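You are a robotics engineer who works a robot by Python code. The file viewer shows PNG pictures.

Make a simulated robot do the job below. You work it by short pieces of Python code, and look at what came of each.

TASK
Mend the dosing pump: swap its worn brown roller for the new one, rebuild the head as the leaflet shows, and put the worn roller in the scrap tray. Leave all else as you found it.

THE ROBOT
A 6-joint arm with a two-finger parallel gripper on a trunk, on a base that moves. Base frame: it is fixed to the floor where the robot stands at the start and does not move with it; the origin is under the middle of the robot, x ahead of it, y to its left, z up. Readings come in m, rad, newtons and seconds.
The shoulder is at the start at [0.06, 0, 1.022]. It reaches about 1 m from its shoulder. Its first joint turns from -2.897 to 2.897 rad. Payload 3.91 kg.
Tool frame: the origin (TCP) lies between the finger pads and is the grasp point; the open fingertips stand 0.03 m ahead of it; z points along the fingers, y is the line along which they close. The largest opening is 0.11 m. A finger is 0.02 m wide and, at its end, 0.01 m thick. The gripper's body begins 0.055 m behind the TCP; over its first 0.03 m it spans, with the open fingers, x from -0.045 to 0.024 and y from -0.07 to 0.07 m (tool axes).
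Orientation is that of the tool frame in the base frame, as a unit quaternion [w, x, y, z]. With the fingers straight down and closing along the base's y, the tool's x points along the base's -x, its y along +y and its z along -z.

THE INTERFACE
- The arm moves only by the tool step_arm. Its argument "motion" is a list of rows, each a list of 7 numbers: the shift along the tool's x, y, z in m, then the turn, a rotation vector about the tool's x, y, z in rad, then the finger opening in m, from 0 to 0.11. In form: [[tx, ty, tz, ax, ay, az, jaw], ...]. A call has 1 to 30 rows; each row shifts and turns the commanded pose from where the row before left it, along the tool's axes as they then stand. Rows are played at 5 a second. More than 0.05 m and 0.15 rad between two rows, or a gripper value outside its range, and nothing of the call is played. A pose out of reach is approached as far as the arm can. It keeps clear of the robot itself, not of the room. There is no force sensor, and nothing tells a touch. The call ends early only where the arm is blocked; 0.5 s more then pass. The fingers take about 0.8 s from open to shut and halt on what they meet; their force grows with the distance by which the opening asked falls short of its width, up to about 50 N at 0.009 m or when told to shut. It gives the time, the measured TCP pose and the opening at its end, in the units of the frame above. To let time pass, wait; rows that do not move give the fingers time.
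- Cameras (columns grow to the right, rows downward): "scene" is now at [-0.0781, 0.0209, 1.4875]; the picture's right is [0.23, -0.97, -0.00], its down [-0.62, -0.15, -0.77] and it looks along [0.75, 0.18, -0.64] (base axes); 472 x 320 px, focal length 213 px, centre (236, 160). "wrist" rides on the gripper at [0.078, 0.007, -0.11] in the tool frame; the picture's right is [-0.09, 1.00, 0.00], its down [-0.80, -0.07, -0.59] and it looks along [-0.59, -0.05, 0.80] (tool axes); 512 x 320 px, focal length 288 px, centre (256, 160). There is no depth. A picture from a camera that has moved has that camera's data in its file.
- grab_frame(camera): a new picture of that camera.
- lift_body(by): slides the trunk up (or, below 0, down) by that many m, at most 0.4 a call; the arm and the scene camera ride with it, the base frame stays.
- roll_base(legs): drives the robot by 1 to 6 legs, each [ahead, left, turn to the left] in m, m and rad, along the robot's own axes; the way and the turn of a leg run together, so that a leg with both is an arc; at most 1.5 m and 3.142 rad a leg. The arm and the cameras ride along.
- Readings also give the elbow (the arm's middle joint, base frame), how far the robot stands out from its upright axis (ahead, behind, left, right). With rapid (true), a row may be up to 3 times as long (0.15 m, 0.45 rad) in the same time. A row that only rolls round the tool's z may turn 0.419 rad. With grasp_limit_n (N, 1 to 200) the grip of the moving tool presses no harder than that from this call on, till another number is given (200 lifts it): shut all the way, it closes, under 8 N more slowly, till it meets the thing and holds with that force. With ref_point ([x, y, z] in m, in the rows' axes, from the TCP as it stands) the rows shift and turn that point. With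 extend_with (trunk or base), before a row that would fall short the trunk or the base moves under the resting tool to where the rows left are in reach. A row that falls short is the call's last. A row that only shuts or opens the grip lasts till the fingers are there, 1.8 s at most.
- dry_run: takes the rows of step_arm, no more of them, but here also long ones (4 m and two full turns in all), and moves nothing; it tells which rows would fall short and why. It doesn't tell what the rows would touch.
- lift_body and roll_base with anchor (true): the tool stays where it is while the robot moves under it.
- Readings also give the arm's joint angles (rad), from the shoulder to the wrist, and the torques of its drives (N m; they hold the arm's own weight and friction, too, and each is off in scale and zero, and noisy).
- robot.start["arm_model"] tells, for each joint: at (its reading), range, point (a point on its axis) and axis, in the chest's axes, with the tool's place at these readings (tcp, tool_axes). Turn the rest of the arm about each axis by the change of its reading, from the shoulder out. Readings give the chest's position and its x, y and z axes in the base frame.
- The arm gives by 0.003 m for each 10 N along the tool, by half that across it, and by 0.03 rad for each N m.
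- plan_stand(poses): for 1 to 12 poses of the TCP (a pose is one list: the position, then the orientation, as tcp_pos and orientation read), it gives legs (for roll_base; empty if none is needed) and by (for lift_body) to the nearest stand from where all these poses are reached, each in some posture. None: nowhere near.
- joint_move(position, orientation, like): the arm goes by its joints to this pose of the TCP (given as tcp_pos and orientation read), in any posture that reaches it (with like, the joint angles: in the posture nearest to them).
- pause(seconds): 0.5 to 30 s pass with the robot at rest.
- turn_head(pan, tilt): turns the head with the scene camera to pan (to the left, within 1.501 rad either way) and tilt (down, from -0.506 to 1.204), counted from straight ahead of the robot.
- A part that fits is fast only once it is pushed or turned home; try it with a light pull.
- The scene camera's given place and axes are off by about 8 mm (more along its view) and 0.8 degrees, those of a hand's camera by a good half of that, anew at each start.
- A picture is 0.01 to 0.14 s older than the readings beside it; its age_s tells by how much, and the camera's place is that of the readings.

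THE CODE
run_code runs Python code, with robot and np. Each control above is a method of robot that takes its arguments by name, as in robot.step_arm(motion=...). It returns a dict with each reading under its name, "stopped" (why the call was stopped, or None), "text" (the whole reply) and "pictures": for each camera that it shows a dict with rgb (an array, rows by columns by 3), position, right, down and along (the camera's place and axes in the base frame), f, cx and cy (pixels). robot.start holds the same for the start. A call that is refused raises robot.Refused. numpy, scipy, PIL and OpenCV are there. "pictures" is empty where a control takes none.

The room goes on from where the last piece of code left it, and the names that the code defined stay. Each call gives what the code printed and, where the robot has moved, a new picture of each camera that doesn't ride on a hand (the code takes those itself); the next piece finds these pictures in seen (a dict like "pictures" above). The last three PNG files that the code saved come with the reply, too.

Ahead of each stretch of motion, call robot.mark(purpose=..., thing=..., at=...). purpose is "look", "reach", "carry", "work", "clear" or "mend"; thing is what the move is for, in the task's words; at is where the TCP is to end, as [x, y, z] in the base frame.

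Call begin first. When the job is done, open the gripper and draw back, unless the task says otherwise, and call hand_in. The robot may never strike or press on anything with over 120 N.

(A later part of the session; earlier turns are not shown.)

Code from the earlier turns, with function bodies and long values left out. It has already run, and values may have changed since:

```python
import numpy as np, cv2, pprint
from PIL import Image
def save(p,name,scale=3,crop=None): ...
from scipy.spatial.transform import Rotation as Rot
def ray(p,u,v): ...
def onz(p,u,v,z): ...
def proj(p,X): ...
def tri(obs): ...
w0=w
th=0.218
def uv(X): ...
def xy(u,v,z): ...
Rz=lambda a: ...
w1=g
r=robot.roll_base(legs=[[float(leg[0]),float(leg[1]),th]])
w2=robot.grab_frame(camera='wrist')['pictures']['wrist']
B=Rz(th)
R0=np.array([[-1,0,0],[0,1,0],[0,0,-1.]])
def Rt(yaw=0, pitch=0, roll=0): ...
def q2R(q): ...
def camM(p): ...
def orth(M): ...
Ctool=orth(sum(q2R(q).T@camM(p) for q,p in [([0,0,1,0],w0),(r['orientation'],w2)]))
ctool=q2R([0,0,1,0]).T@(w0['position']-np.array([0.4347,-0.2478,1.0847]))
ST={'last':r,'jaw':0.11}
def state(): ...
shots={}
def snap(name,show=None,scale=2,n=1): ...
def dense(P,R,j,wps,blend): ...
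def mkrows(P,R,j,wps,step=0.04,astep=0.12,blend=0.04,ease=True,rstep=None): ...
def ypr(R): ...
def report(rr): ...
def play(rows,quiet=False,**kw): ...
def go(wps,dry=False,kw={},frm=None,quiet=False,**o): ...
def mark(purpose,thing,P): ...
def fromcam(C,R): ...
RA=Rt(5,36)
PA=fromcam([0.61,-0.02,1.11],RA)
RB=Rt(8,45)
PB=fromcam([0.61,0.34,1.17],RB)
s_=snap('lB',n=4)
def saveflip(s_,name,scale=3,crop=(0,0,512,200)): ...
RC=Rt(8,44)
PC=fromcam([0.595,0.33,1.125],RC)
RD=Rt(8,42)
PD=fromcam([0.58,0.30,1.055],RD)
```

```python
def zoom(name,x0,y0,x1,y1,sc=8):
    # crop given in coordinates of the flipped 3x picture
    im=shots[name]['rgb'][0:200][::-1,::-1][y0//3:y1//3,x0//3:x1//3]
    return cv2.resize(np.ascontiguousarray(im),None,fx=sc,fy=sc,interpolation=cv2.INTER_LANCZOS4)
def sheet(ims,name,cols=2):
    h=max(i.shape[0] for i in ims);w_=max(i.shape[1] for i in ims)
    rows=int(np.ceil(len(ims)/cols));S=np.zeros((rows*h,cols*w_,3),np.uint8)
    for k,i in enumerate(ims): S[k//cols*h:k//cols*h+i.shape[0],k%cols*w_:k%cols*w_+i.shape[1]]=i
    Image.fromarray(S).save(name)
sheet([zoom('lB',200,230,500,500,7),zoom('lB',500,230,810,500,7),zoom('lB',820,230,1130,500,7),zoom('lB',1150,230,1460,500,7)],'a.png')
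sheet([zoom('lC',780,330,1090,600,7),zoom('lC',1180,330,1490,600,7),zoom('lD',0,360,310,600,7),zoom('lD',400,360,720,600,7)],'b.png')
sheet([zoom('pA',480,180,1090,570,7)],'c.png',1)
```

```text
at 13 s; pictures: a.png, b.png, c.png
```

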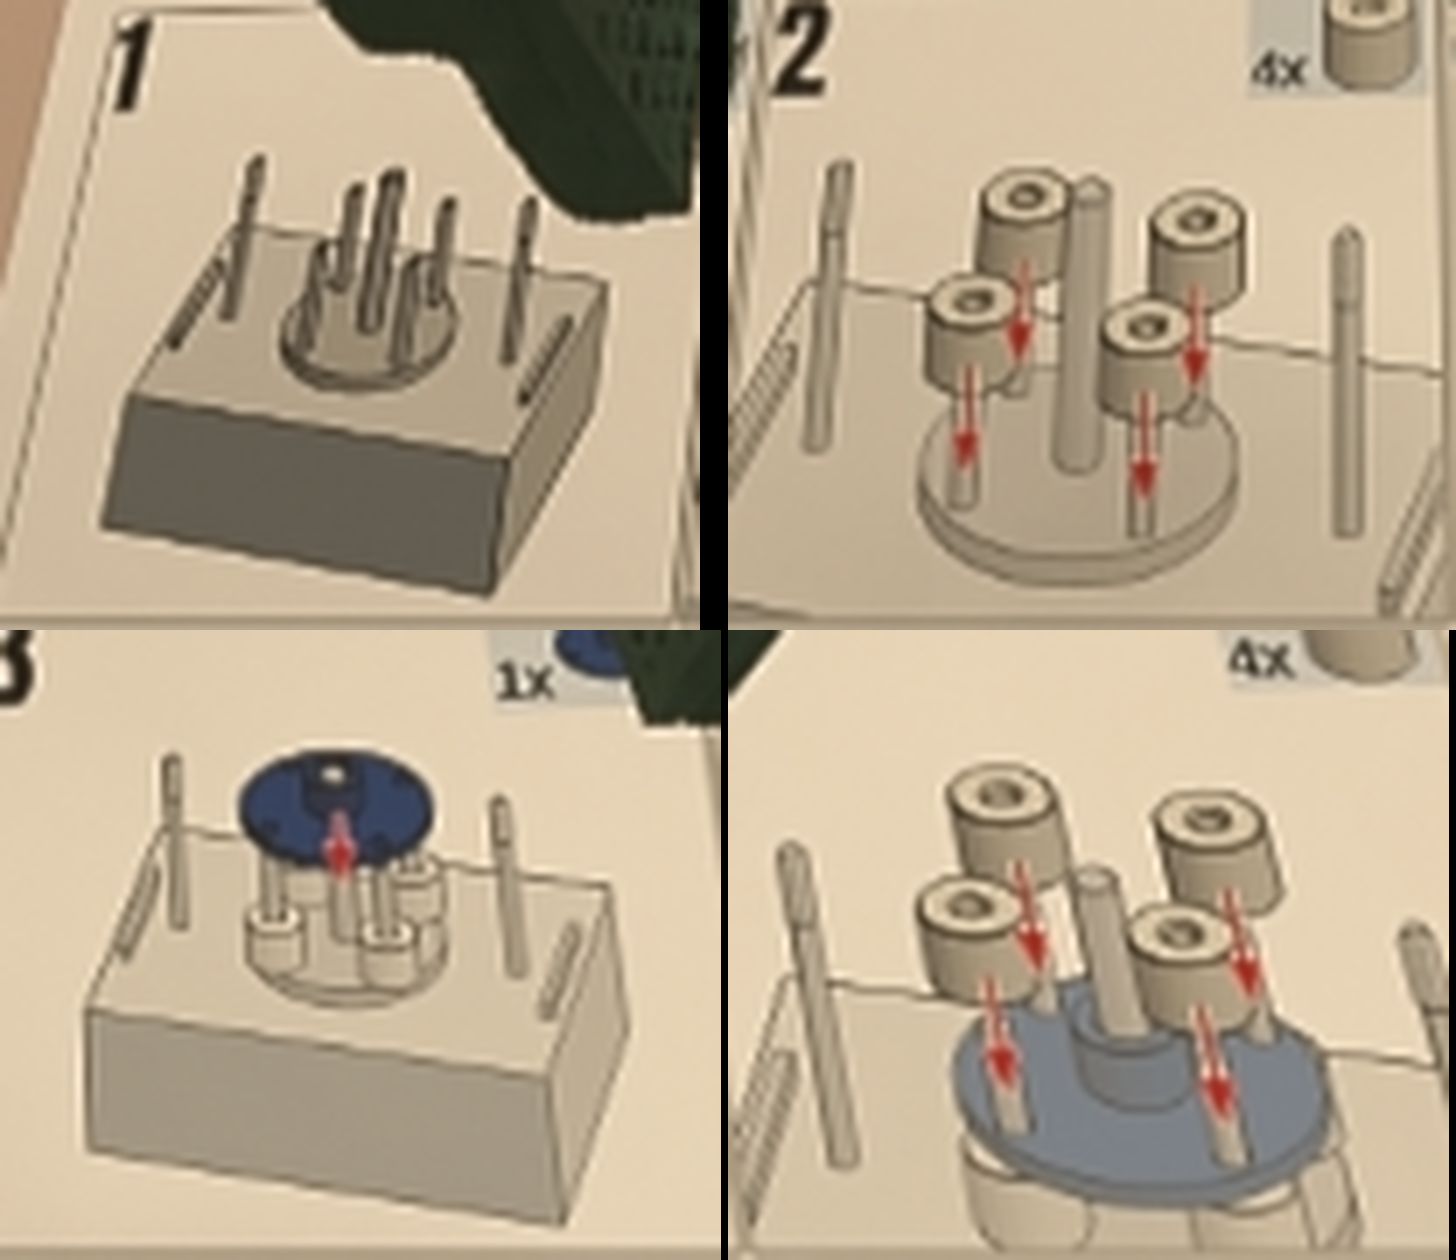

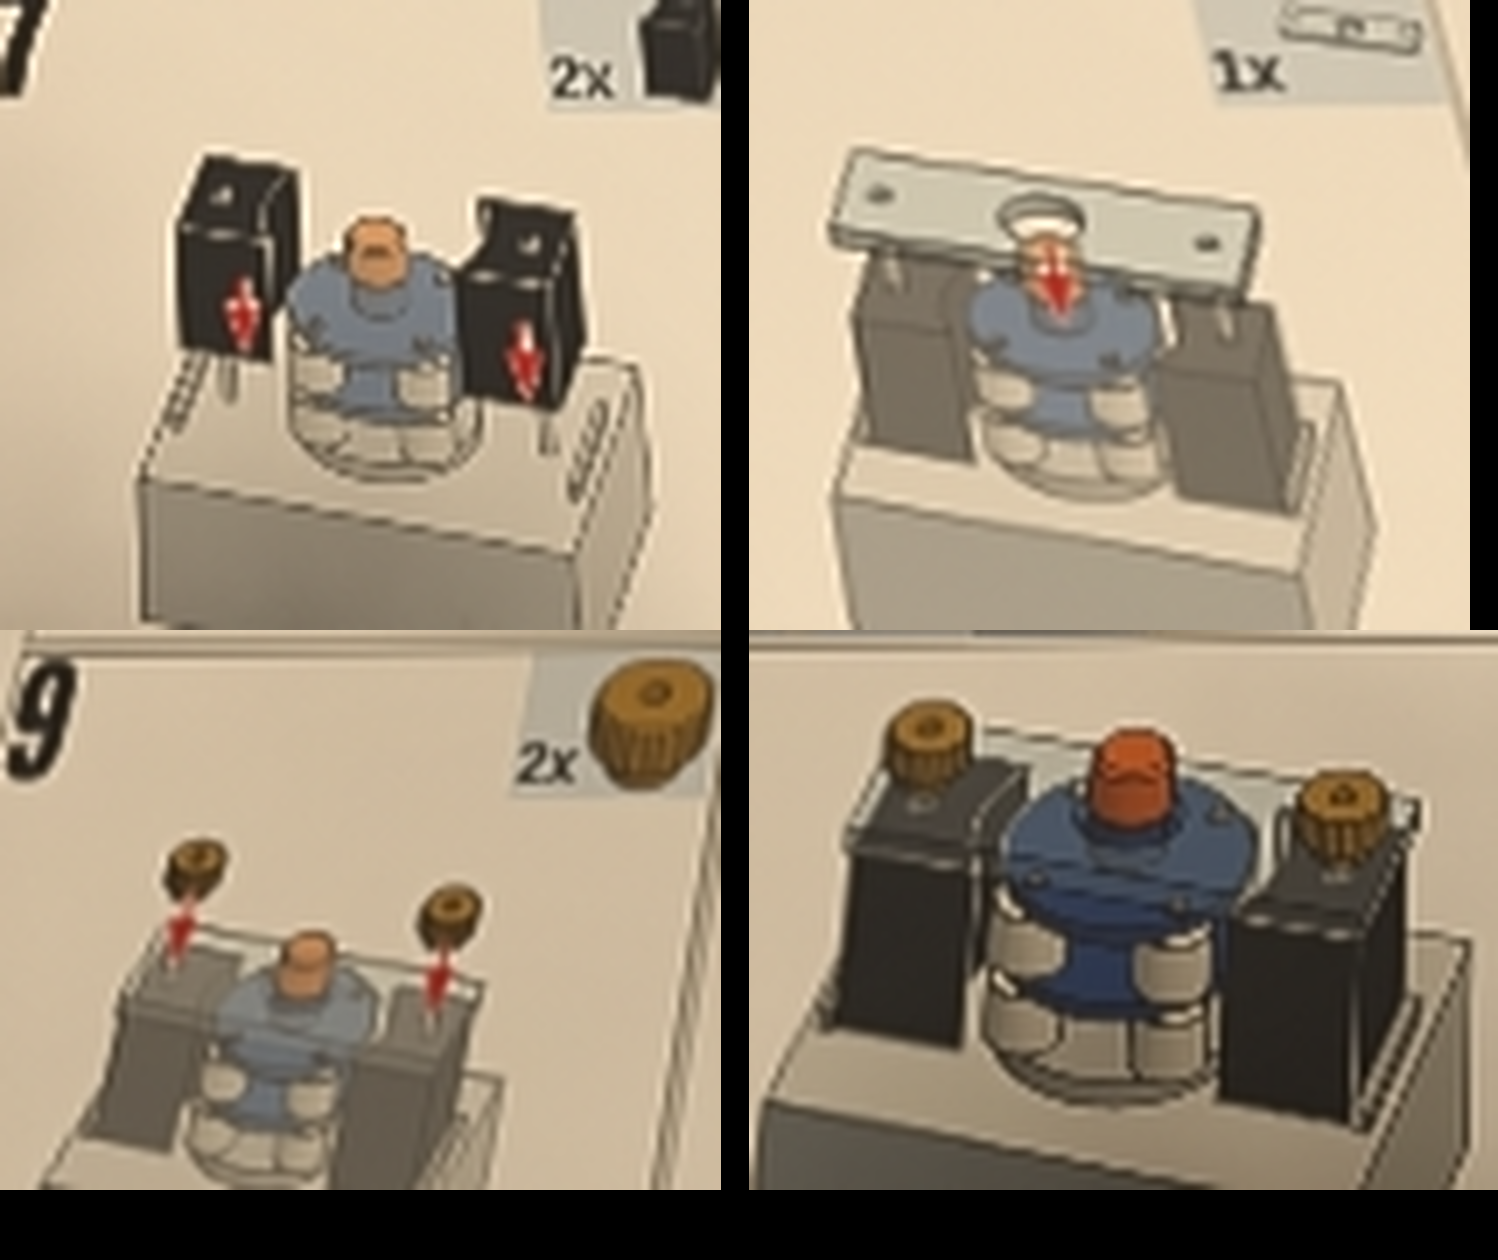

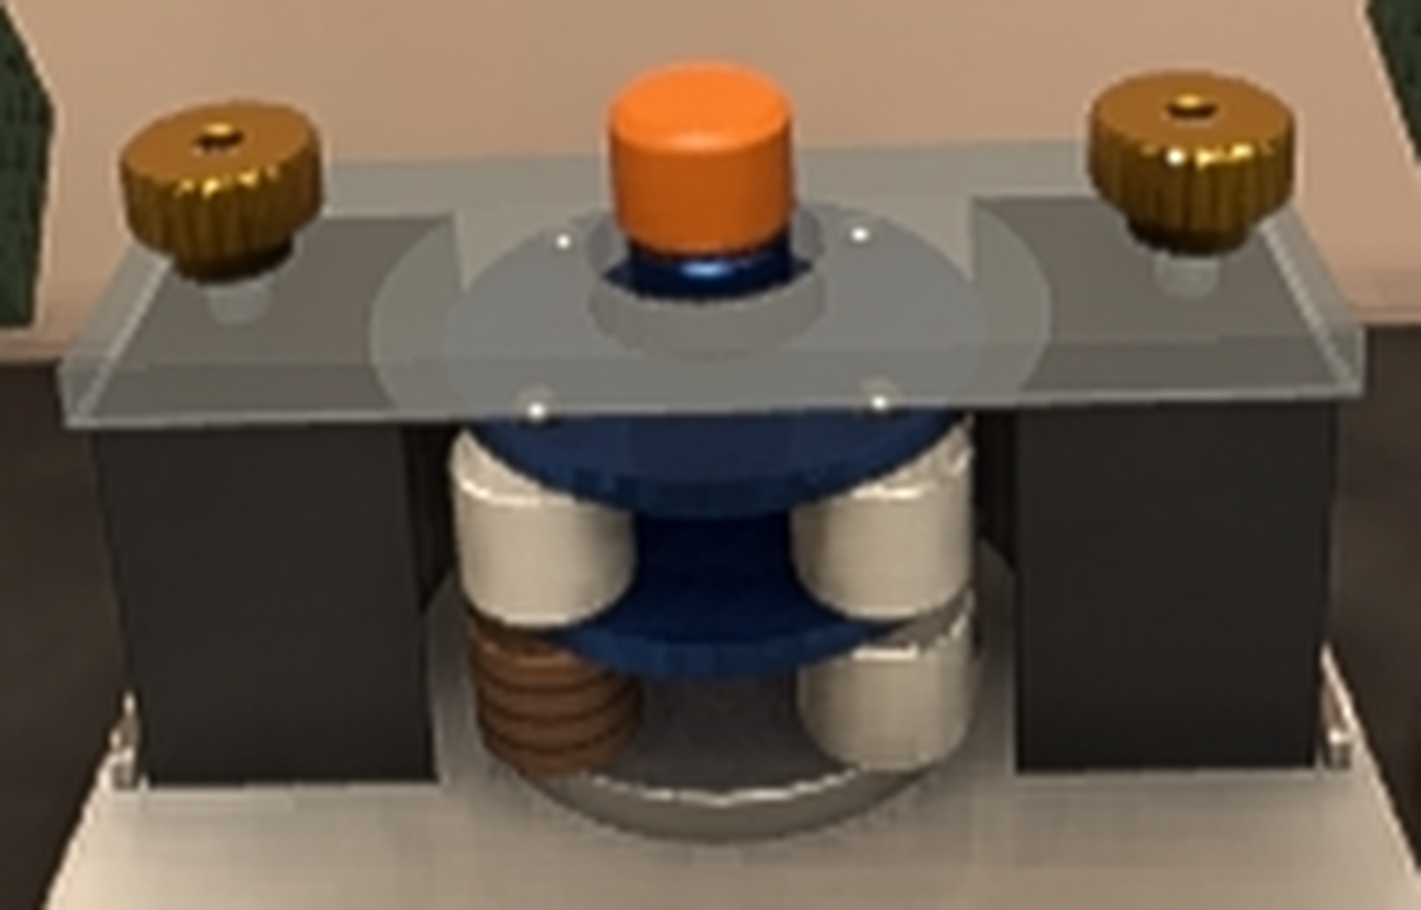

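```python
sheet([zoom('lD',300,170,680,370,6),zoom('lC',420,400,800,600,6),zoom('lD',900,400,1380,600,5),zoom('lD',20,420,260,560,9)],'a.png')
# finger details
def crop(name,x0,y0,x1,y1,sc=8,grid=10,gamma=1.0,marks=None):
    im=shots[name]['rgb'] if isinstance(name,str) else name
    x0=max(0,int(x0));y0=max(0,int(y0));x1=min(im.shape[1],int(x1));y1=min(im.shape[0],int(y1))
    im=im[y0:y1,x0:x1]
    if gamma!=1: im=(255*(im/255.)**gamma).astype(np.uint8)
    im=cv2.resize(np.ascontiguousarray(im),None,fx=sc,fy=sc,interpolation=cv2.INTER_CUBIC)
    if grid:
        for x in range((x0//grid+1)*grid,x1,grid):
            X=int((x-x0+.5)*sc);cv2.line(im,(X,0),(X,8),(0,255,255),1);cv2.putText(im,str(x),(X-12,20),0,.4,(0,255,255),1)
            for y in range((y0//grid+1)*grid,y1,grid): cv2.circle(im,(X,int((y-y0+.5)*sc)),1,(0,255,255),-1)
        for y in range((y0//grid+1)*grid,y1,grid):
            Y=int((y-y0+.5)*sc);cv2.line(im,(0,Y),(8,Y),(0,255,255),1);cv2.putText(im,str(y),(10,Y+4),0,.4,(0,255,255),1)
    if marks is not None:
        for m in marks:
            m=np.atleast_2d(m);pts=((m-[x0,y0]+.5)*sc*16).astype(np.int32)
            if len(m)==1: cv2.drawMarker(im,tuple(int(a) for a in pts[0]//16),(255,0,255),cv2.MARKER_CROSS,9,1)
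            else: cv2.polylines(im,[pts],False,(255,0,255),1,cv2.LINE_AA,4)
    return im
sheet([crop('w2',50,95,170,205,6,gamma=.7),crop('w2',330,80,450,190,6,gamma=.7),crop('pA',50,95,170,205,6,gamma=.6),crop('pA',330,80,450,190,6,gamma=.6)],'b.png')
```

```text
at 13 s; pictures: a.png, b.png
```

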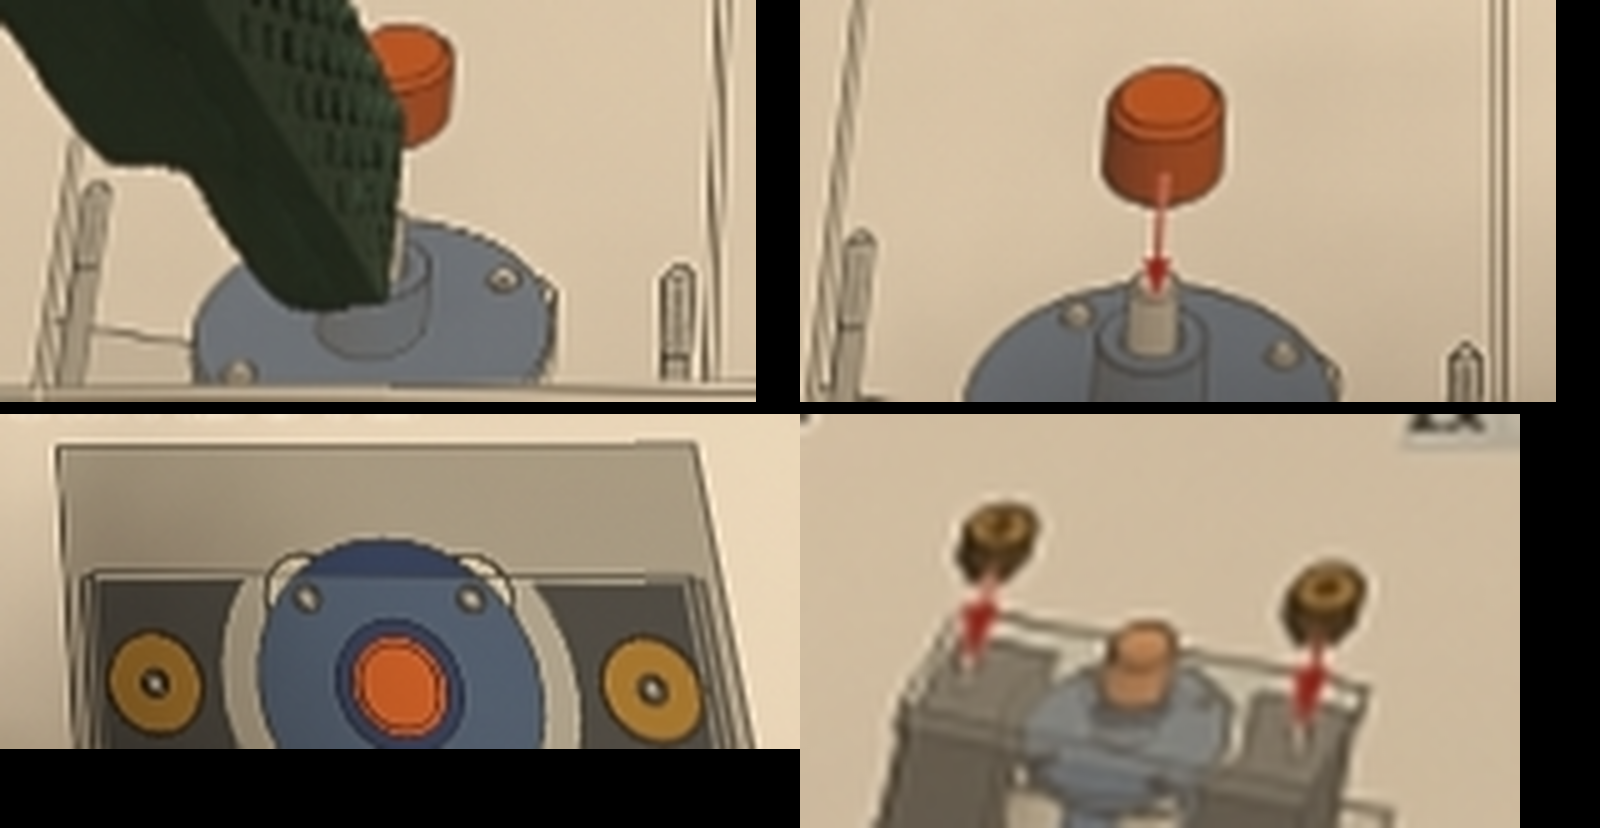

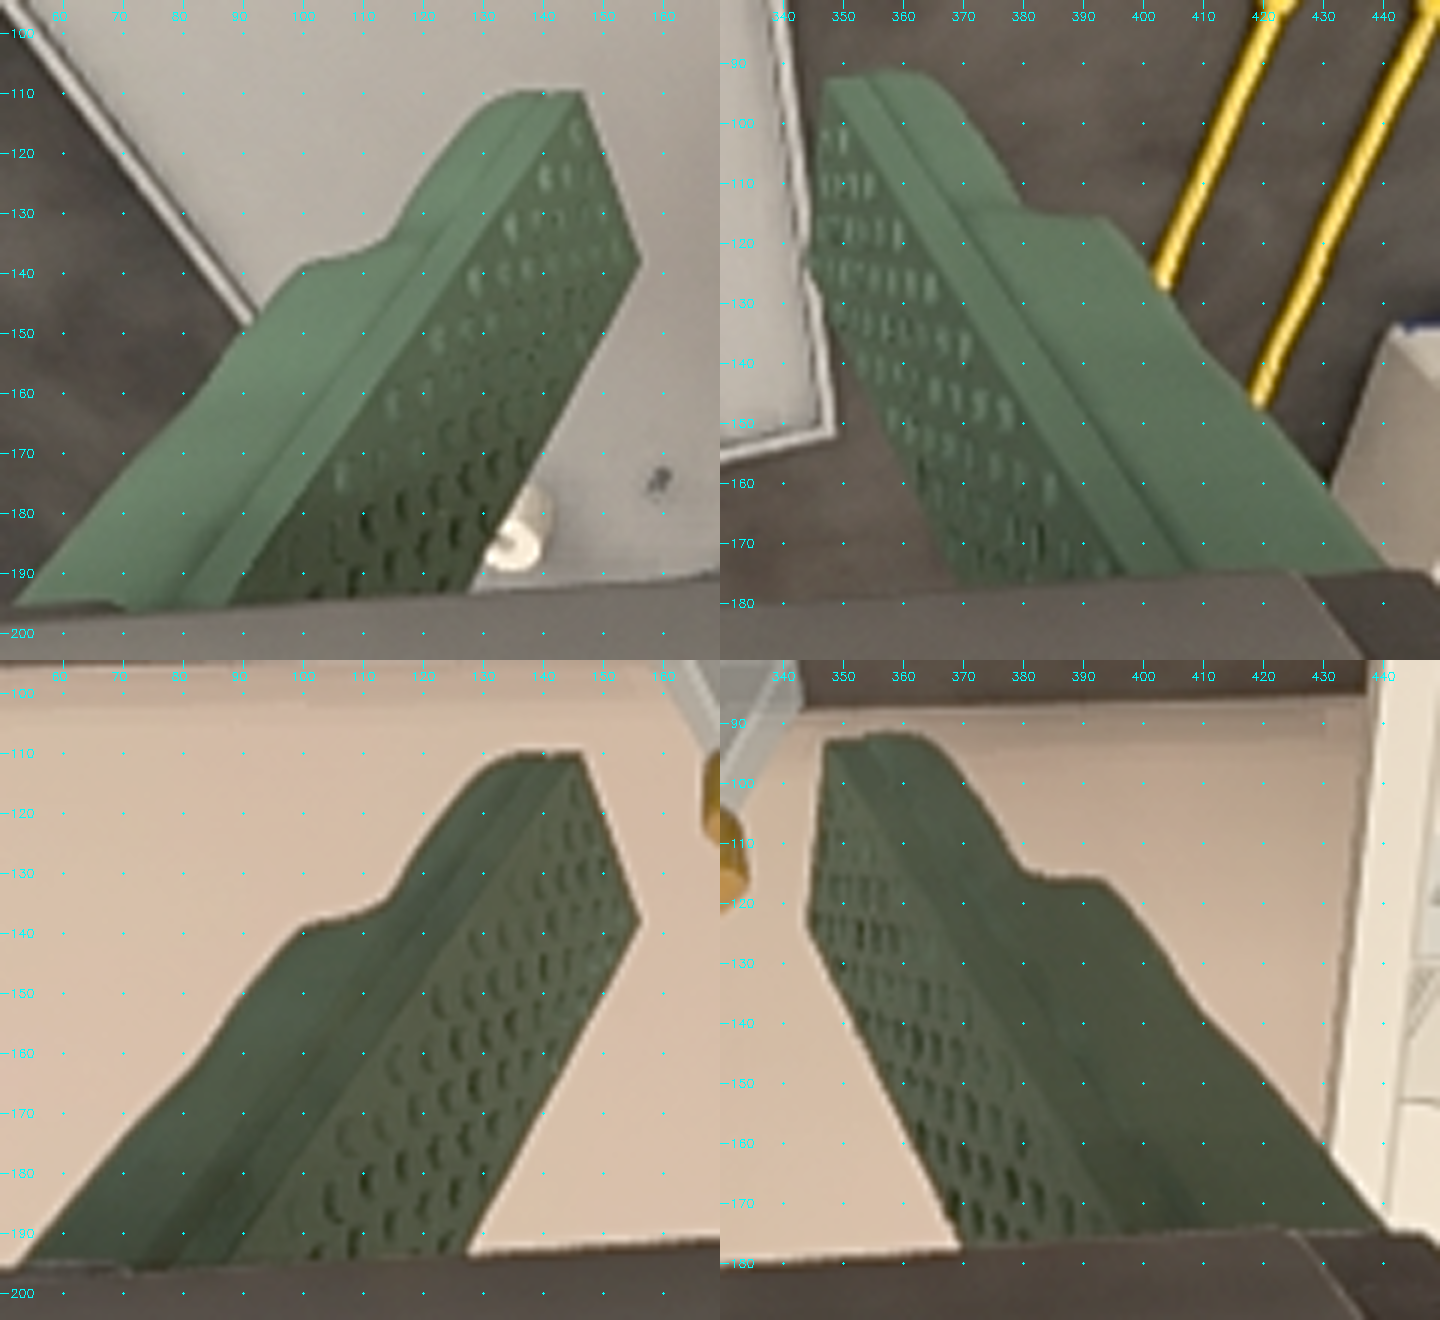

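```python
from scipy.optimize import least_squares
CAL=dict(x=np.zeros(8))  # dpos(3), drot(3), k1, df
def campose(P,R,x=None):
    x=CAL['x'] if x is None else x
    return P+R@(ctool+x[:3]), R@Ctool@Rot.from_rotvec(x[3:6]).as_matrix()
def pj(sh,X,x=None):
    x=CAL['x'] if x is None else x
    if isinstance(sh,str): sh=shots[sh]
    C,M=campose(sh['P'],sh['R'],x)
    Y=(np.asarray(X,float)-C)@M
    n=Y[...,:2]/Y[...,2:3]
    n=n*(1+x[6]*(n**2).sum(-1,keepdims=True))
    return n*288.2*(1+x[7])+[255.5,159.5]
def rayw(sh,px,x=None):
    x=CAL['x'] if x is None else x
    if isinstance(sh,str): sh=shots[sh]
    C,M=campose(sh['P'],sh['R'],x)
    d=(np.array(px,float)-[255.5,159.5])/(288.2*(1+x[7]));n=d.copy()
    for i in range(10): n=d/(1+x[6]*(n@n))
    v=M@np.r_[n,1];return C,v/np.linalg.norm(v)
def atz(sh,px,z):
    o,d=rayw(sh,px);return o+d*(z-o[2])/d[2]
def triw(obs):
    A=np.zeros((3,3));b=np.zeros(3)
    for sh,px in obs:
        o,d=rayw(sh,px);M=np.eye(3)-np.outer(d,d);A+=M;b+=M@o
    X=np.linalg.solve(A,b)
    return X,[np.round(pj(sh,X)-px,1).tolist() for sh,px in obs]
TOOL=dict(P=np.zeros(3),R=np.eye(3))
FP=np.array([[.01,-.055,.03],[-.01,-.055,.03],[.01,.055,.03],[-.01,.055,.03]])
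FO=np.array([[146.5,109.7],[156.3,137.7],[346.8,92.5],[343.7,123]])
FE=np.array([[87,195.5],[127.3,193.3],[397.5,175.5],[370,177.5]])
print(pj(TOOL,FP)-FO)
# static mask of gripper
mask=np.full((320,512),255,np.uint8)
cv2.fillPoly(mask,[np.array([[0,320],[0,215],[45,192],[95,133],[130,104],[151,104],[162,138],[135,188],[362,172],[338,124],[342,87],[368,86],[400,112],[445,170],[470,190],[470,235],[512,275],[512,320]])],0)
sift=cv2.SIFT_create(contrastThreshold=0.02)
def feats(n):
    g=cv2.cvtColor(shots[n]['rgb'],cv2.COLOR_RGB2GRAY);g=cv2.resize(g,None,fx=2,fy=2,interpolation=cv2.INTER_CUBIC)
    k,d=sift.detectAndCompute(g,cv2.resize(mask,None,fx=2,fy=2))
    return (np.array([a.pt for a in k])-0.25+.5)/2-.5,d
def match(a,b,H=True):
    pa,da=feats(a);pb,db=feats(b)
    m=[x for x,y in cv2.BFMatcher().knnMatch(da,db,k=2) if x.distance<.75*y.distance]
    A=pa[[x.queryIdx for x in m]];Bb=pb[[x.trainIdx for x in m]]
    if H and len(A)>=8:
        _,inl=cv2.findHomography(A,Bb,cv2.RANSAC,2.5);inl=inl.ravel()>0;A=A[inl];Bb=Bb[inl]
    return A,Bb
M={}
for a,b in [('lB','lC'),('lC','lD'),('lB','lD'),('pA','lC'),('pA','lB')]:
    M[a,b]=match(a,b);print(a,b,len(M[a,b][0]))
    A,Bb=M[a,b]
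    if len(A)>=8:
        Hh,_=cv2.findHomography(A,Bb,0);print(' homog rms',np.sqrt(((cv2.perspectiveTransform(A[None],Hh)[0]-Bb)**2).mean()))
```

```text
[[4.0513 4.2104]
 [4.6087 6.941 ]
 [9.6391 5.0001]
 [8.4738 7.5004]]
lB lC 346
 homog rms 0.2722696437412858
lC lD 202
 homog rms 0.3454355931790165
lB lD 32
 homog rms 0.22162766417089474
pA lC 48
 homog rms 0.3650237933147481
pA lB 43
 homog rms 0.29262663690284196
at 13 s; pictures: none, as the robot has not moved
```

```python
from scipy.sparse import lil_matrix
def lindist(p,a,b):
    d=(b-a)/np.linalg.norm(b-a);return d[0]*(p[1]-a[1])-d[1]*(p[0]-a[0])
def fingres(x,g):
    hw=.01+g[0];zt=.03+g[1];hy=.055+g[2]
    F=np.array([[hw,-hy,zt],[-hw,-hy,zt],[hw,hy,zt],[-hw,hy,zt]])
    a=pj(TOOL,F,x);b=pj(TOOL,F-[0,0,.055],x)
    return np.r_[(a-FO).ravel()/.4,[lindist(FE[i],a[i],b[i])/.6 for i in range(4)],g/[.001,.0007,.0005]]
def bundle(tracks,sp=.0004,sr=.0015,fixk=False,verbose=True):
    # tracks: list of (list of (shot,px), sigma_px)
    names=sorted({s for t,_ in tracks for s,_ in t});ni={n:i for i,n in enumerate(names)}
    X0=np.array([triw(t)[0] for t,_ in tracks])
    oi={n:[(k,px,sg) for k,(t,sg) in enumerate(tracks) for s,px in t if s==n] for n in names}
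    oi={n:(np.array([a[0] for a in v]),np.array([a[1] for a in v],float),np.array([a[2] for a in v])) for n,v in oi.items()}
    n0=11+6*len(names)
    def shp(n,p):
        d=p[11+6*ni[n]:17+6*ni[n]];return dict(P=shots[n]['P']+d[:3],R=Rot.from_rotvec(d[3:]).as_matrix()@shots[n]['R'])
    def f(p):
        x=p[:8];X=p[n0:].reshape(-1,3)
        out=[x/[.004,.004,.004,.01,.01,.01,1e-5 if fixk else .05,1e-5 if fixk else .01],fingres(x,p[8:11]),(p[11:n0].reshape(-1,6)/([sp]*3+[sr]*3)).ravel()]
        for n in names:
            k,px,sg=oi[n];out.append(((pj(shp(n,p),X[k],x)-px)/sg[:,None]).ravel())
        return np.concatenate(out)
    p=np.r_[CAL['x'],np.zeros(n0-8),X0.ravel()]
    r0=f(p);nh=len(r0)-sum(2*len(oi[n][0]) for n in names)
    for it in range(12):
        r0=f(p);J=np.zeros((len(r0),len(p)))
        for i in range(n0):
            q=p.copy();q[i]+=1e-7;J[:,i]=(f(q)-r0)/1e-7
        ptidx=np.concatenate([np.repeat(oi[n][0],2) for n in names])
        for c in range(3):
            q=p.copy();q[n0+c::3]+=1e-7;d=(f(q)-r0)/1e-7
            J[nh+np.arange(len(ptidx)),n0+3*ptidx+c]=d[nh:]
        W=np.ones(len(r0));W[nh:]=1/np.sqrt(1+(r0[nh:]/2)**2) if it>2 else 1
        Jw=J*W[:,None];Hs=Jw.T@Jw;dp=np.linalg.solve(Hs+1e-6*np.eye(len(p)),-Jw.T@(r0*W));p=p+dp
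        if it>4 and np.abs(dp[:n0]).max()<1e-6:break
    sd=np.sqrt(np.diag(np.linalg.inv(Hs+1e-6*np.eye(len(p)))))
    if verbose:
        print('cal',p[:8]*1000,'\n sd',sd[:8]*1000,'\n fing',p[8:11]*1000,np.round(fingres(p[:8],p[8:11]),1),'rms',np.sqrt((f(p)[nh:]**2).mean()))
        for n in names: print('  ',n,np.round(p[11+6*ni[n]:17+6*ni[n]]*1000,2))
    return p[:8],p[n0:].reshape(-1,3),{n:shp(n,p) for n in names}
rng=np.random.default_rng(0)
TR=[]
for (a,b),(A,Bb) in M.items():
    idx=rng.permutation(len(A))[:70]
    TR+=[([(a,A[i]),(b,Bb[i])],.35) for i in idx]
x,X,_=bundle(TR)
x2,X,_=bundle(TR,fixk=True)
```

```text
cal [-1.809   5.1914 -3.5349 -2.6311 -9.      1.2109 -2.6461 -3.0309] 
 sd [0.8205 0.3131 1.6756 3.5303 1.7978 1.1957 3.4192 6.9638] 
 fing [-0.7052  0.184  -0.2494] [-0.2 -0.8  0.2  0.   0.1  0.2  0.1  0.5  0.5 -0.7 -0.1  0.2 -0.7  0.3 -0.5] rms 0.33981874605284706
   lB [ 0.06 -0.31  0.34 -1.43 -0.43  1.02]
   lC [ 0.06  0.8  -0.27  1.16 -0.17 -0.55]
   lD [-0.1  -0.56  0.17  0.12  0.07 -0.6 ]
   pA [-0.01  0.06 -0.24 -0.7   0.37  0.19]
cal [-1.6606  5.1861 -4.0296 -1.5115 -8.9159  1.3601 -0.     -0.    ] 
 sd [0.7376 0.3109 1.3966 3.038  1.7492 1.1806 0.01   0.01  ] 
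 fing [-0.7046  0.1916 -0.2566] [-0.2 -0.8  0.1  0.1  0.1  0.2  0.1  0.5  0.6 -0.7 -0.2  0.2 -0.7  0.3 -0.5] rms 0.32723725405252346
   lB [ 0.05 -0.29  0.33 -1.34 -0.33  0.69]
   lC [ 0.06  0.8  -0.28  1.26 -0.11 -0.66]
   lD [-0.09 -0.57  0.16  0.26 -0.05 -0.29]
   pA [-0.02  0.06 -0.21 -0.87  0.35  0.33]
at 13 s; pictures: none, as the robot has not moved
```

```python
CAL['x']=x2
def fl(x,y): return (511-(x+.5)/3+.5, 199-(y+.5)/3+.5)   # flipped 3x picture -> pixel
print(triw([('pA',fl(990,228)),('w2',(493.5,218))]))
for z in (1.02,1.03,1.04): print(atz('pA',fl(574,239),z),atz('pA',fl(990,227),z))
H1=np.array([0.825,0.025,1.10]);R1=Rt(-15,0)
mark('reach','left brass nut',[0.85,0.06,1.05])
go([([0.735,0.13,1.095],Rt(0,20),0.11),(H1,R1,0.11)],blend=0.06)
snap('h1','a.png',3,n=4);
```

```text
(array([ 0.8461, -0.0743,  1.0009]), [[-0.3, -0.7], [0.3, 0.4]])
[0.8117 0.0409 1.02  ] [ 0.8081 -0.0646  1.02  ]
[0.7904 0.035  1.03  ] [ 0.7872 -0.0594  1.03  ]
[0.7691 0.029  1.04  ] [ 0.7663 -0.0542  1.04  ]
P [0.8263 0.0257 1.0994] ypr [-14.9   -0.29   0.07] w 0.1099 stop None t 15.8 q [-0.375, 0.885, 0.0, 0.876, 0.003, 1.384, 0.628] tau [0.19, -33.25, 0.76, -11.84, -0.8, -0.08, 0.36]
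at 16 s; pictures: scene, a.png
```

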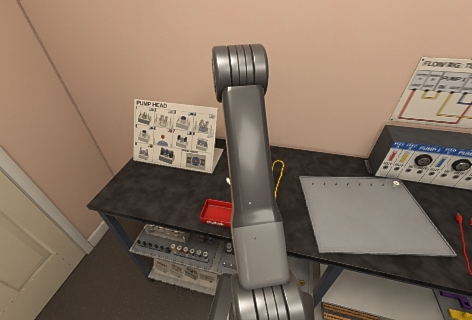

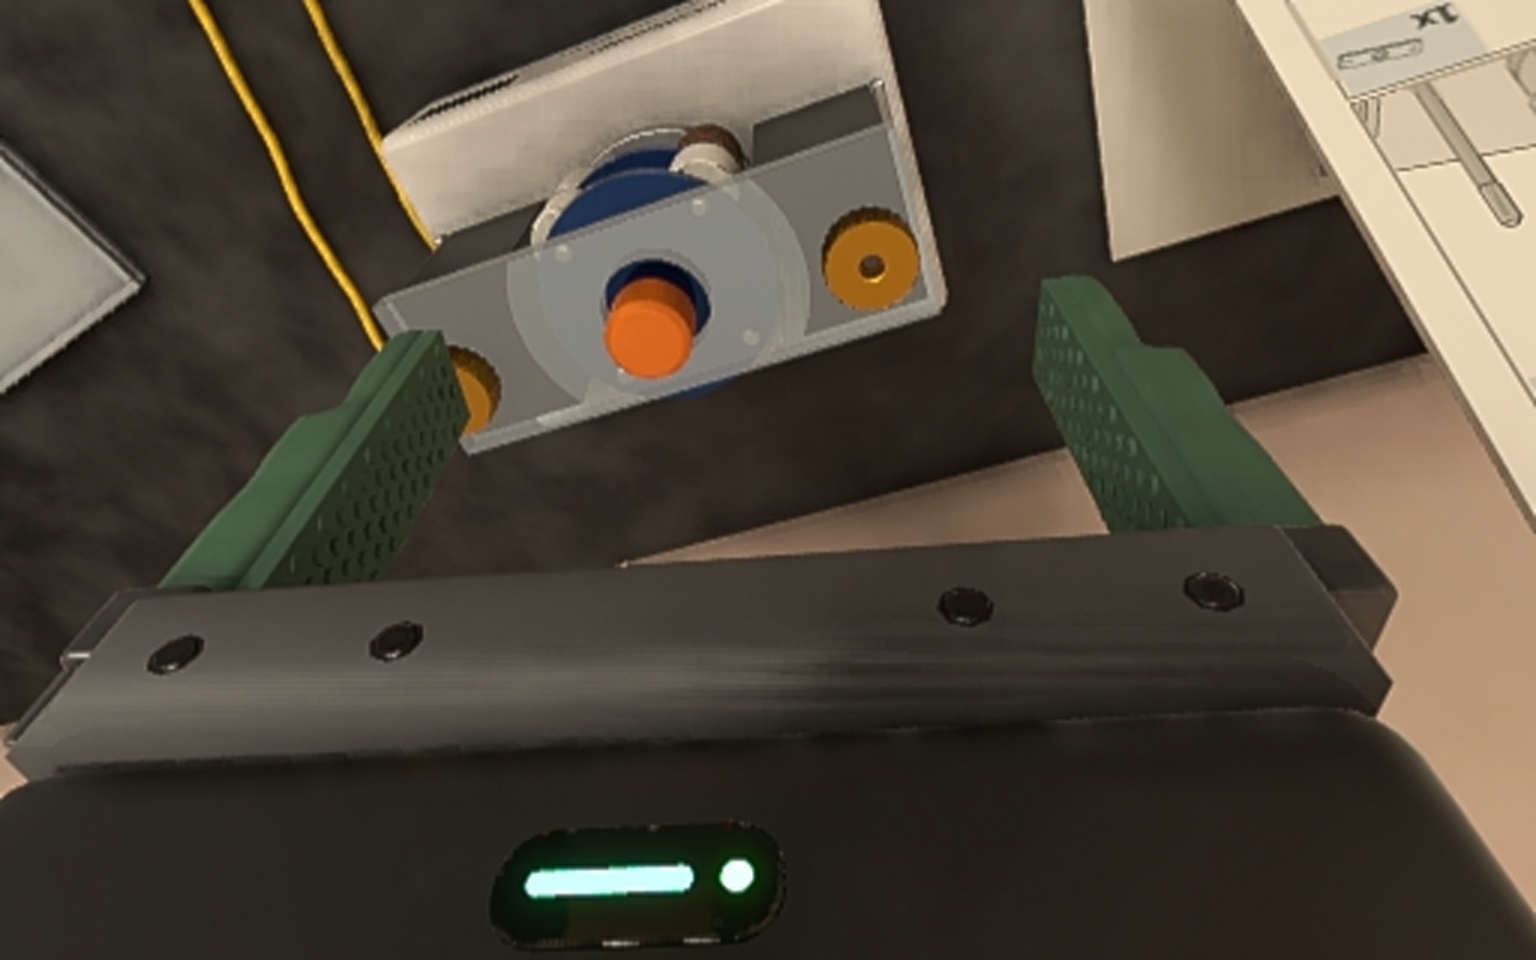

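```python
sheet([crop('h1',115,15,325,160,7,gamma=.8)],'a.png',1)
sheet([crop('pA',145,0,350,140,7,gamma=.7)],'b.png',1)
sheet([crop('w2',425,120,512,230,7,gamma=.8)],'c.png',1)
```

```text
at 16 s; pictures: a.png, b.png, c.png
```

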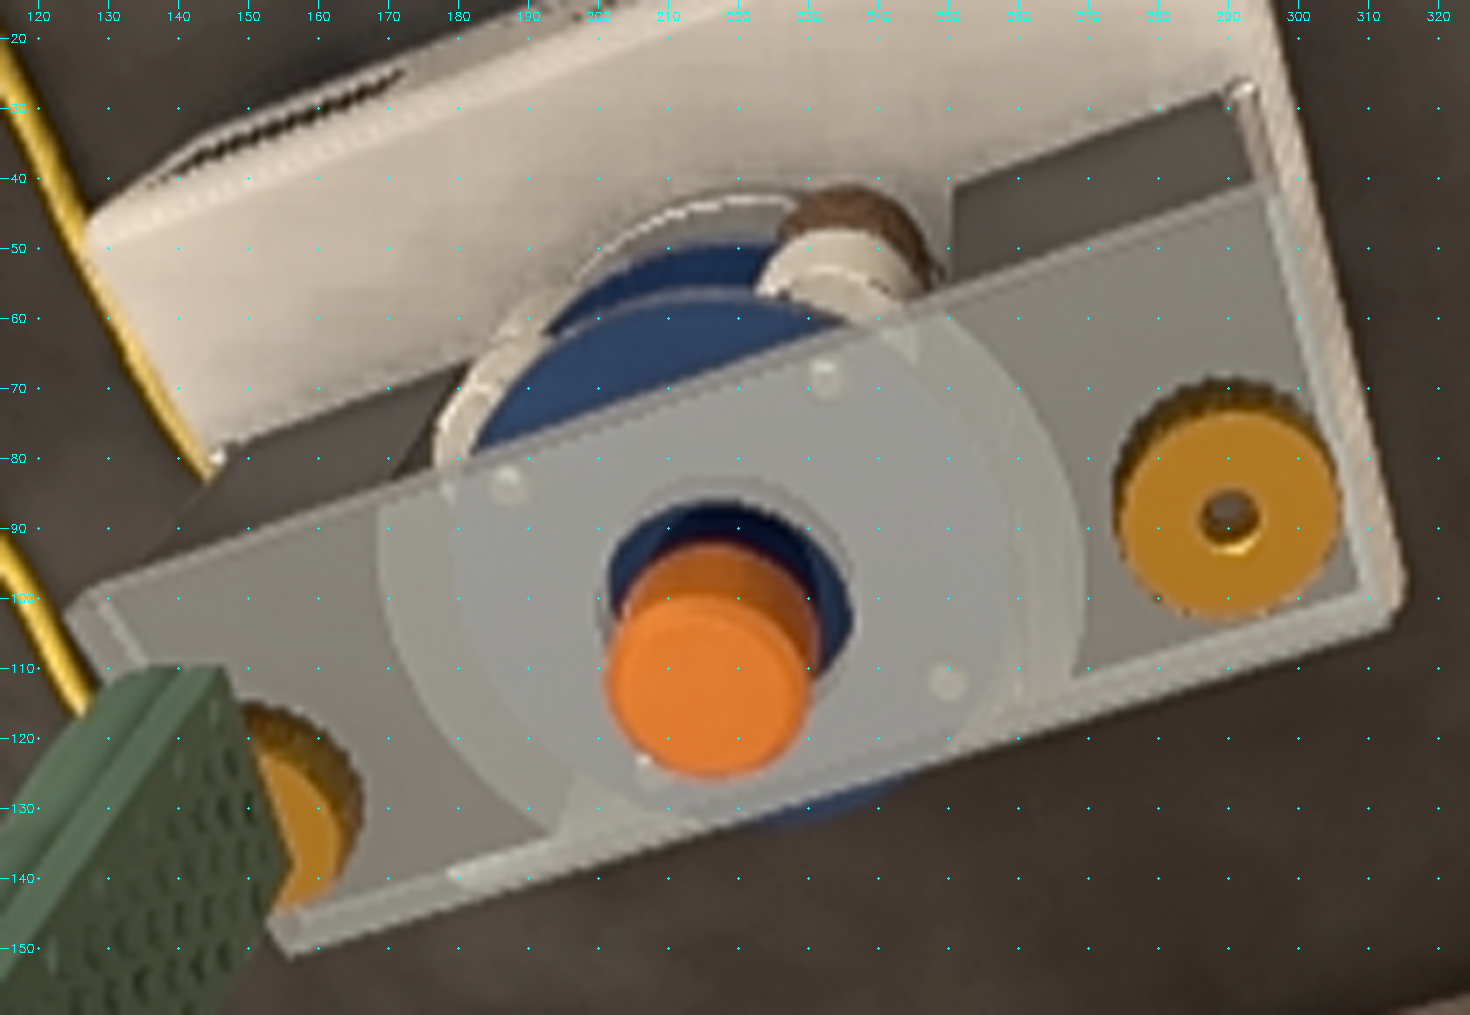

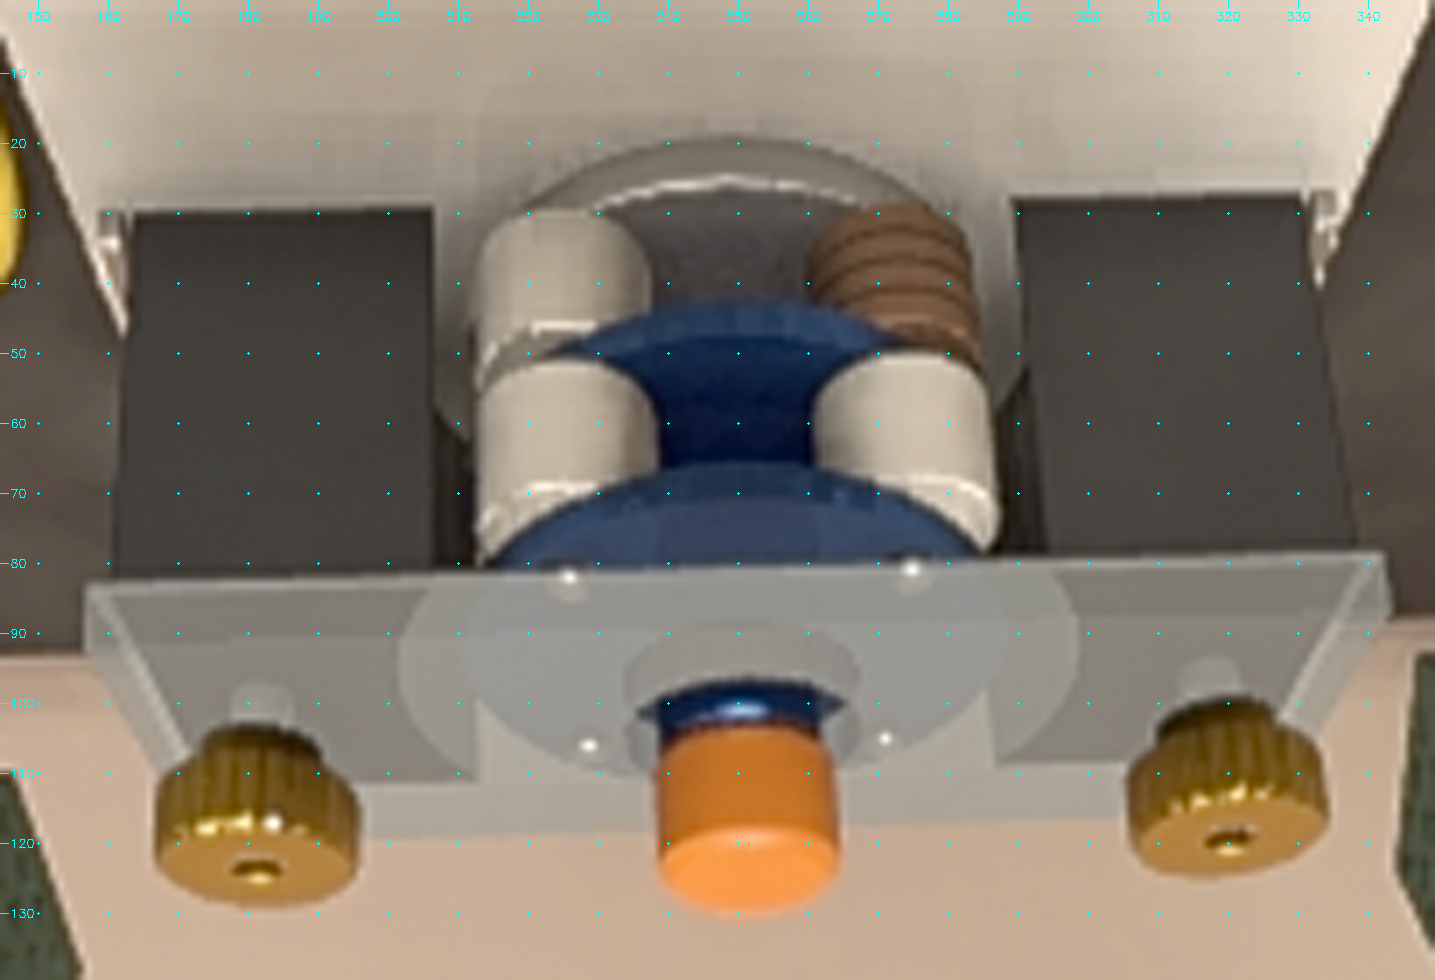

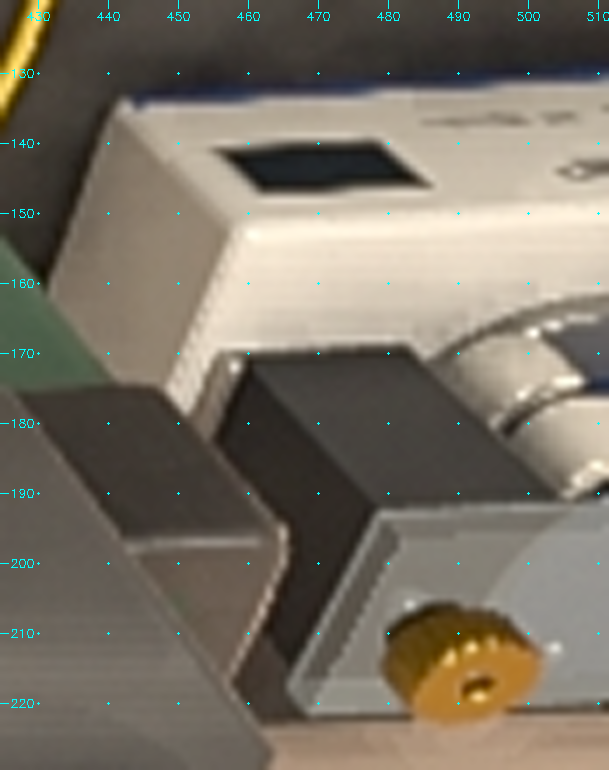

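```python
PT={
'nutL':[('h1',(290.1,88.4)),('pA',(320,119.6))],
'nutR':[('pA',(181.3,123.8)),('w2',(492.8,217.8))],
'cap':[('h1',(215.6,112.7)),('pA',(251.5,124.2))],
'pinFL':[('h1',(232.4,68.6)),('pA',(274.8,81.8))],
'pinFR':[('h1',(187,84)),('pA',(225.8,83))],
'pinBL':[('h1',(249.9,112)),('pA',(271,105.5))],
'shoeL_in_bot':[('h1',(251,41.2)),('pA',(289.2,27.9))],
'shoeR_in_bot':[('h1',(182,65.8)),('pA',(206.3,29.2)),('w2',(482.5,169))],
'shoeR_out_bot':[('pA',(163.6,29.9)),('w2',(459.5,170))],
'shoeL_in_backtop':[('h1',(267.5,111.3)),('pA',(286.8,108.6))],
'covFR_bot':[('h1',(128.5,98.2)),('pA',(156.7,83.2))],
'covFR_top':[('h1',(123.7,102)),('pA',(156.5,92.5))],
'railL':[('h1',(292,27.3)),('pA',(333.7,31.5))],
'railR':[('h1',(145.7,80)),('pA',(160.3,34.3)),('w2',(458,172))],
'bodyFR':[('h1',(126.5,48)),('w2',(458,152.3))],
}
ks=list(PT)
x,X,SP=bundle(TR+[(PT[k],.5) for k in ks],fixk=True)
CAL['x']=x
for k,xx in zip(ks,X[len(TR):]): print(k,xx,triw(PT[k]))
```

```text
cal [-0.8329  5.1699 -5.8488 -1.2735 -7.9511  1.2021 -0.     -0.    ] 
 sd [0.5589 0.2885 1.0154 2.739  1.5222 1.0692 0.01   0.01  ] 
 fing [-0.6018  0.0035  0.3248] [-0.2 -0.9  0.1  0.  -0.1  0.3 -0.   0.6  0.7 -0.6 -0.1  0.2 -0.6  0.   0.6] rms 0.3328837237158803
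   h1 [ 0.03 -0.16  0.27 -0.6  -0.02  0.37]
   lB [ 0.03 -0.29  0.32 -1.26 -0.29  0.63]
   lC [ 0.03  0.79 -0.3   1.32 -0.06 -0.74]
   lD [-0.11 -0.56  0.16  0.28 -0.02 -0.33]
   pA [ 0.04  0.13 -0.53 -0.63  0.62 -0.06]
   w2 [-0.02  0.1   0.08  0.69 -0.17  0.46]
nutL [0.8472 0.0515 1.0027] (array([0.8469, 0.0516, 1.0035]), [[-0.3, 0.3], [0.3, -0.1]])
nutR [ 0.845  -0.0741  1.002 ] (array([ 0.8452, -0.0744,  1.0021]), [[-0.2, -0.5], [0.2, 0.3]])
cap [ 0.8454 -0.0111  1.0051] (array([ 0.8451, -0.0109,  1.0057]), [[-0.5, 0.4], [0.5, -0.3]])
pinFL [0.8253 0.0103 0.9754] (array([0.8251, 0.0104, 0.9761]), [[-0.1, 0.1], [0.1, -0.1]])
pinFR [ 0.8241 -0.0321  0.9755] (array([ 0.8239, -0.0318,  0.976 ]), [[-0.1, 0.1], [0.1, -0.1]])
pinBL [0.8683 0.0096 0.975 ] (array([0.8679, 0.0098, 0.9757]), [[-0.1, 0.1], [0.2, -0.1]])
shoeL_in_bot [0.8222 0.0271 0.9213] (array([0.8221, 0.0273, 0.922 ]), [[-0.0, 0.0], [0.1, -0.0]])
shoeR_in_bot [ 0.8206 -0.0482  0.921 ] (array([ 0.8209, -0.0482,  0.9207]), [[-0.1, 0.5], [-0.0, -0.6], [0.2, 0.0]])
shoeR_out_bot [ 0.8181 -0.0857  0.9223] (array([ 0.8186, -0.086 ,  0.9221]), [[-0.1, -0.4], [0.1, 0.2]])
shoeL_in_backtop [0.872  0.0256 0.9773] (array([0.8715, 0.0258, 0.9781]), [[0.0, -0.0], [-0.0, 0.0]])
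covFR_bot [ 0.8177 -0.0881  0.9768] (array([ 0.8176, -0.0878,  0.9771]), [[-1.1, 0.7], [1.2, -0.7]])
covFR_top [ 0.8168 -0.0879  0.9863] (array([ 0.8166, -0.0875,  0.9868]), [[-0.7, 0.4], [0.7, -0.5]])
railL [0.8227 0.0677 0.9266] (array([0.8225, 0.0678, 0.9274]), [[-0.1, 0.1], [0.2, -0.1]])
railR [ 0.8197 -0.0891  0.9255] (array([ 0.8199, -0.0893,  0.9252]), [[-0.0, 0.4], [-0.2, -0.7], [0.2, 0.2]])
bodyFR [ 0.7865 -0.0941  0.9157] (array([ 0.7868, -0.0941,  0.915 ]), [[0.0, 0.4], [0.1, -0.2]])
at 16 s; pictures: none, as the robot has not moved
```

```python
XL=X[:len(TR)];XL=XL[(XL[:,1]>0.1)&(XL[:,0]<1.0)]
c=np.median(XL,0);n=np.linalg.svd(XL-XL.mean(0))[2][2];print(c,n,np.std((XL-c)@n))
def onplane(sh,px,c,n):
    o,d=rayw(sh,px);return o+d*((c-o)@n)/(d@n)
print('leaflet TR',onplane('lB',fl(1446,103),XL.mean(0),n),'edge',onplane('h1',(1240/3,0),XL.mean(0),n),onplane('h1',(1535/3,535/3),XL.mean(0),n))
for z in (.85,.86,.87): print('back edge',atz('h1',(207,188),z),atz('h1',(475,118),z),atz('pA',(150,93),z), 'traycorner',atz('h1',(143/3,283/3),z),atz('w2',(348,152),z))
print(triw([('h1',(143/3,283/3)),('w2',(348,152))]))
NL=np.array([0.8472,0.0515])
mark('reach','left brass nut',[*NL,1.0195])
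go([([*NL,1.052],Rt(-55),0.05)])
snap('h2','a.png',3,n=4);
```

```text
[0.8404 0.2726 1.0197] [-0.8499  0.0165  0.5267] 0.0016306762309328878
leaflet TR [0.9011 0.1437 1.1233] edge [0.8196 0.1485 0.9916] [0.8887 0.1466 1.1032]
back edge [ 1.0345 -0.1343  0.85  ] [1.0444 0.2812 0.85  ] [ 1.0397 -0.177   0.85  ] traycorner [ 0.8075 -0.2632  0.85  ] [ 0.8178 -0.2467  0.85  ]
back edge [ 1.0269 -0.1291  0.86  ] [1.0365 0.2751 0.86  ] [ 1.0235 -0.1709  0.86  ] traycorner [ 0.8061 -0.2545  0.86  ] [ 0.8105 -0.2499  0.86  ]
back edge [ 1.0193 -0.1238  0.87  ] [1.0286 0.269  0.87  ] [ 1.0073 -0.1648  0.87  ] traycorner [ 0.8047 -0.2457  0.87  ] [ 0.8031 -0.253   0.87  ]
(array([ 0.8062, -0.2511,  0.8646]), [[0.0, 0.7], [0.2, -0.4]])
P [0.8475 0.0497 1.0515] ypr [-54.91   0.05  -0.15] w 0.0501 stop None t 18.0 q [-0.398, 0.995, 0.0, 0.806, 0.0, 1.34, 1.349] tau [-0.15, -33.77, 0.68, -12.67, -0.81, -0.05, 0.25]
at 18 s; pictures: scene, a.png
```

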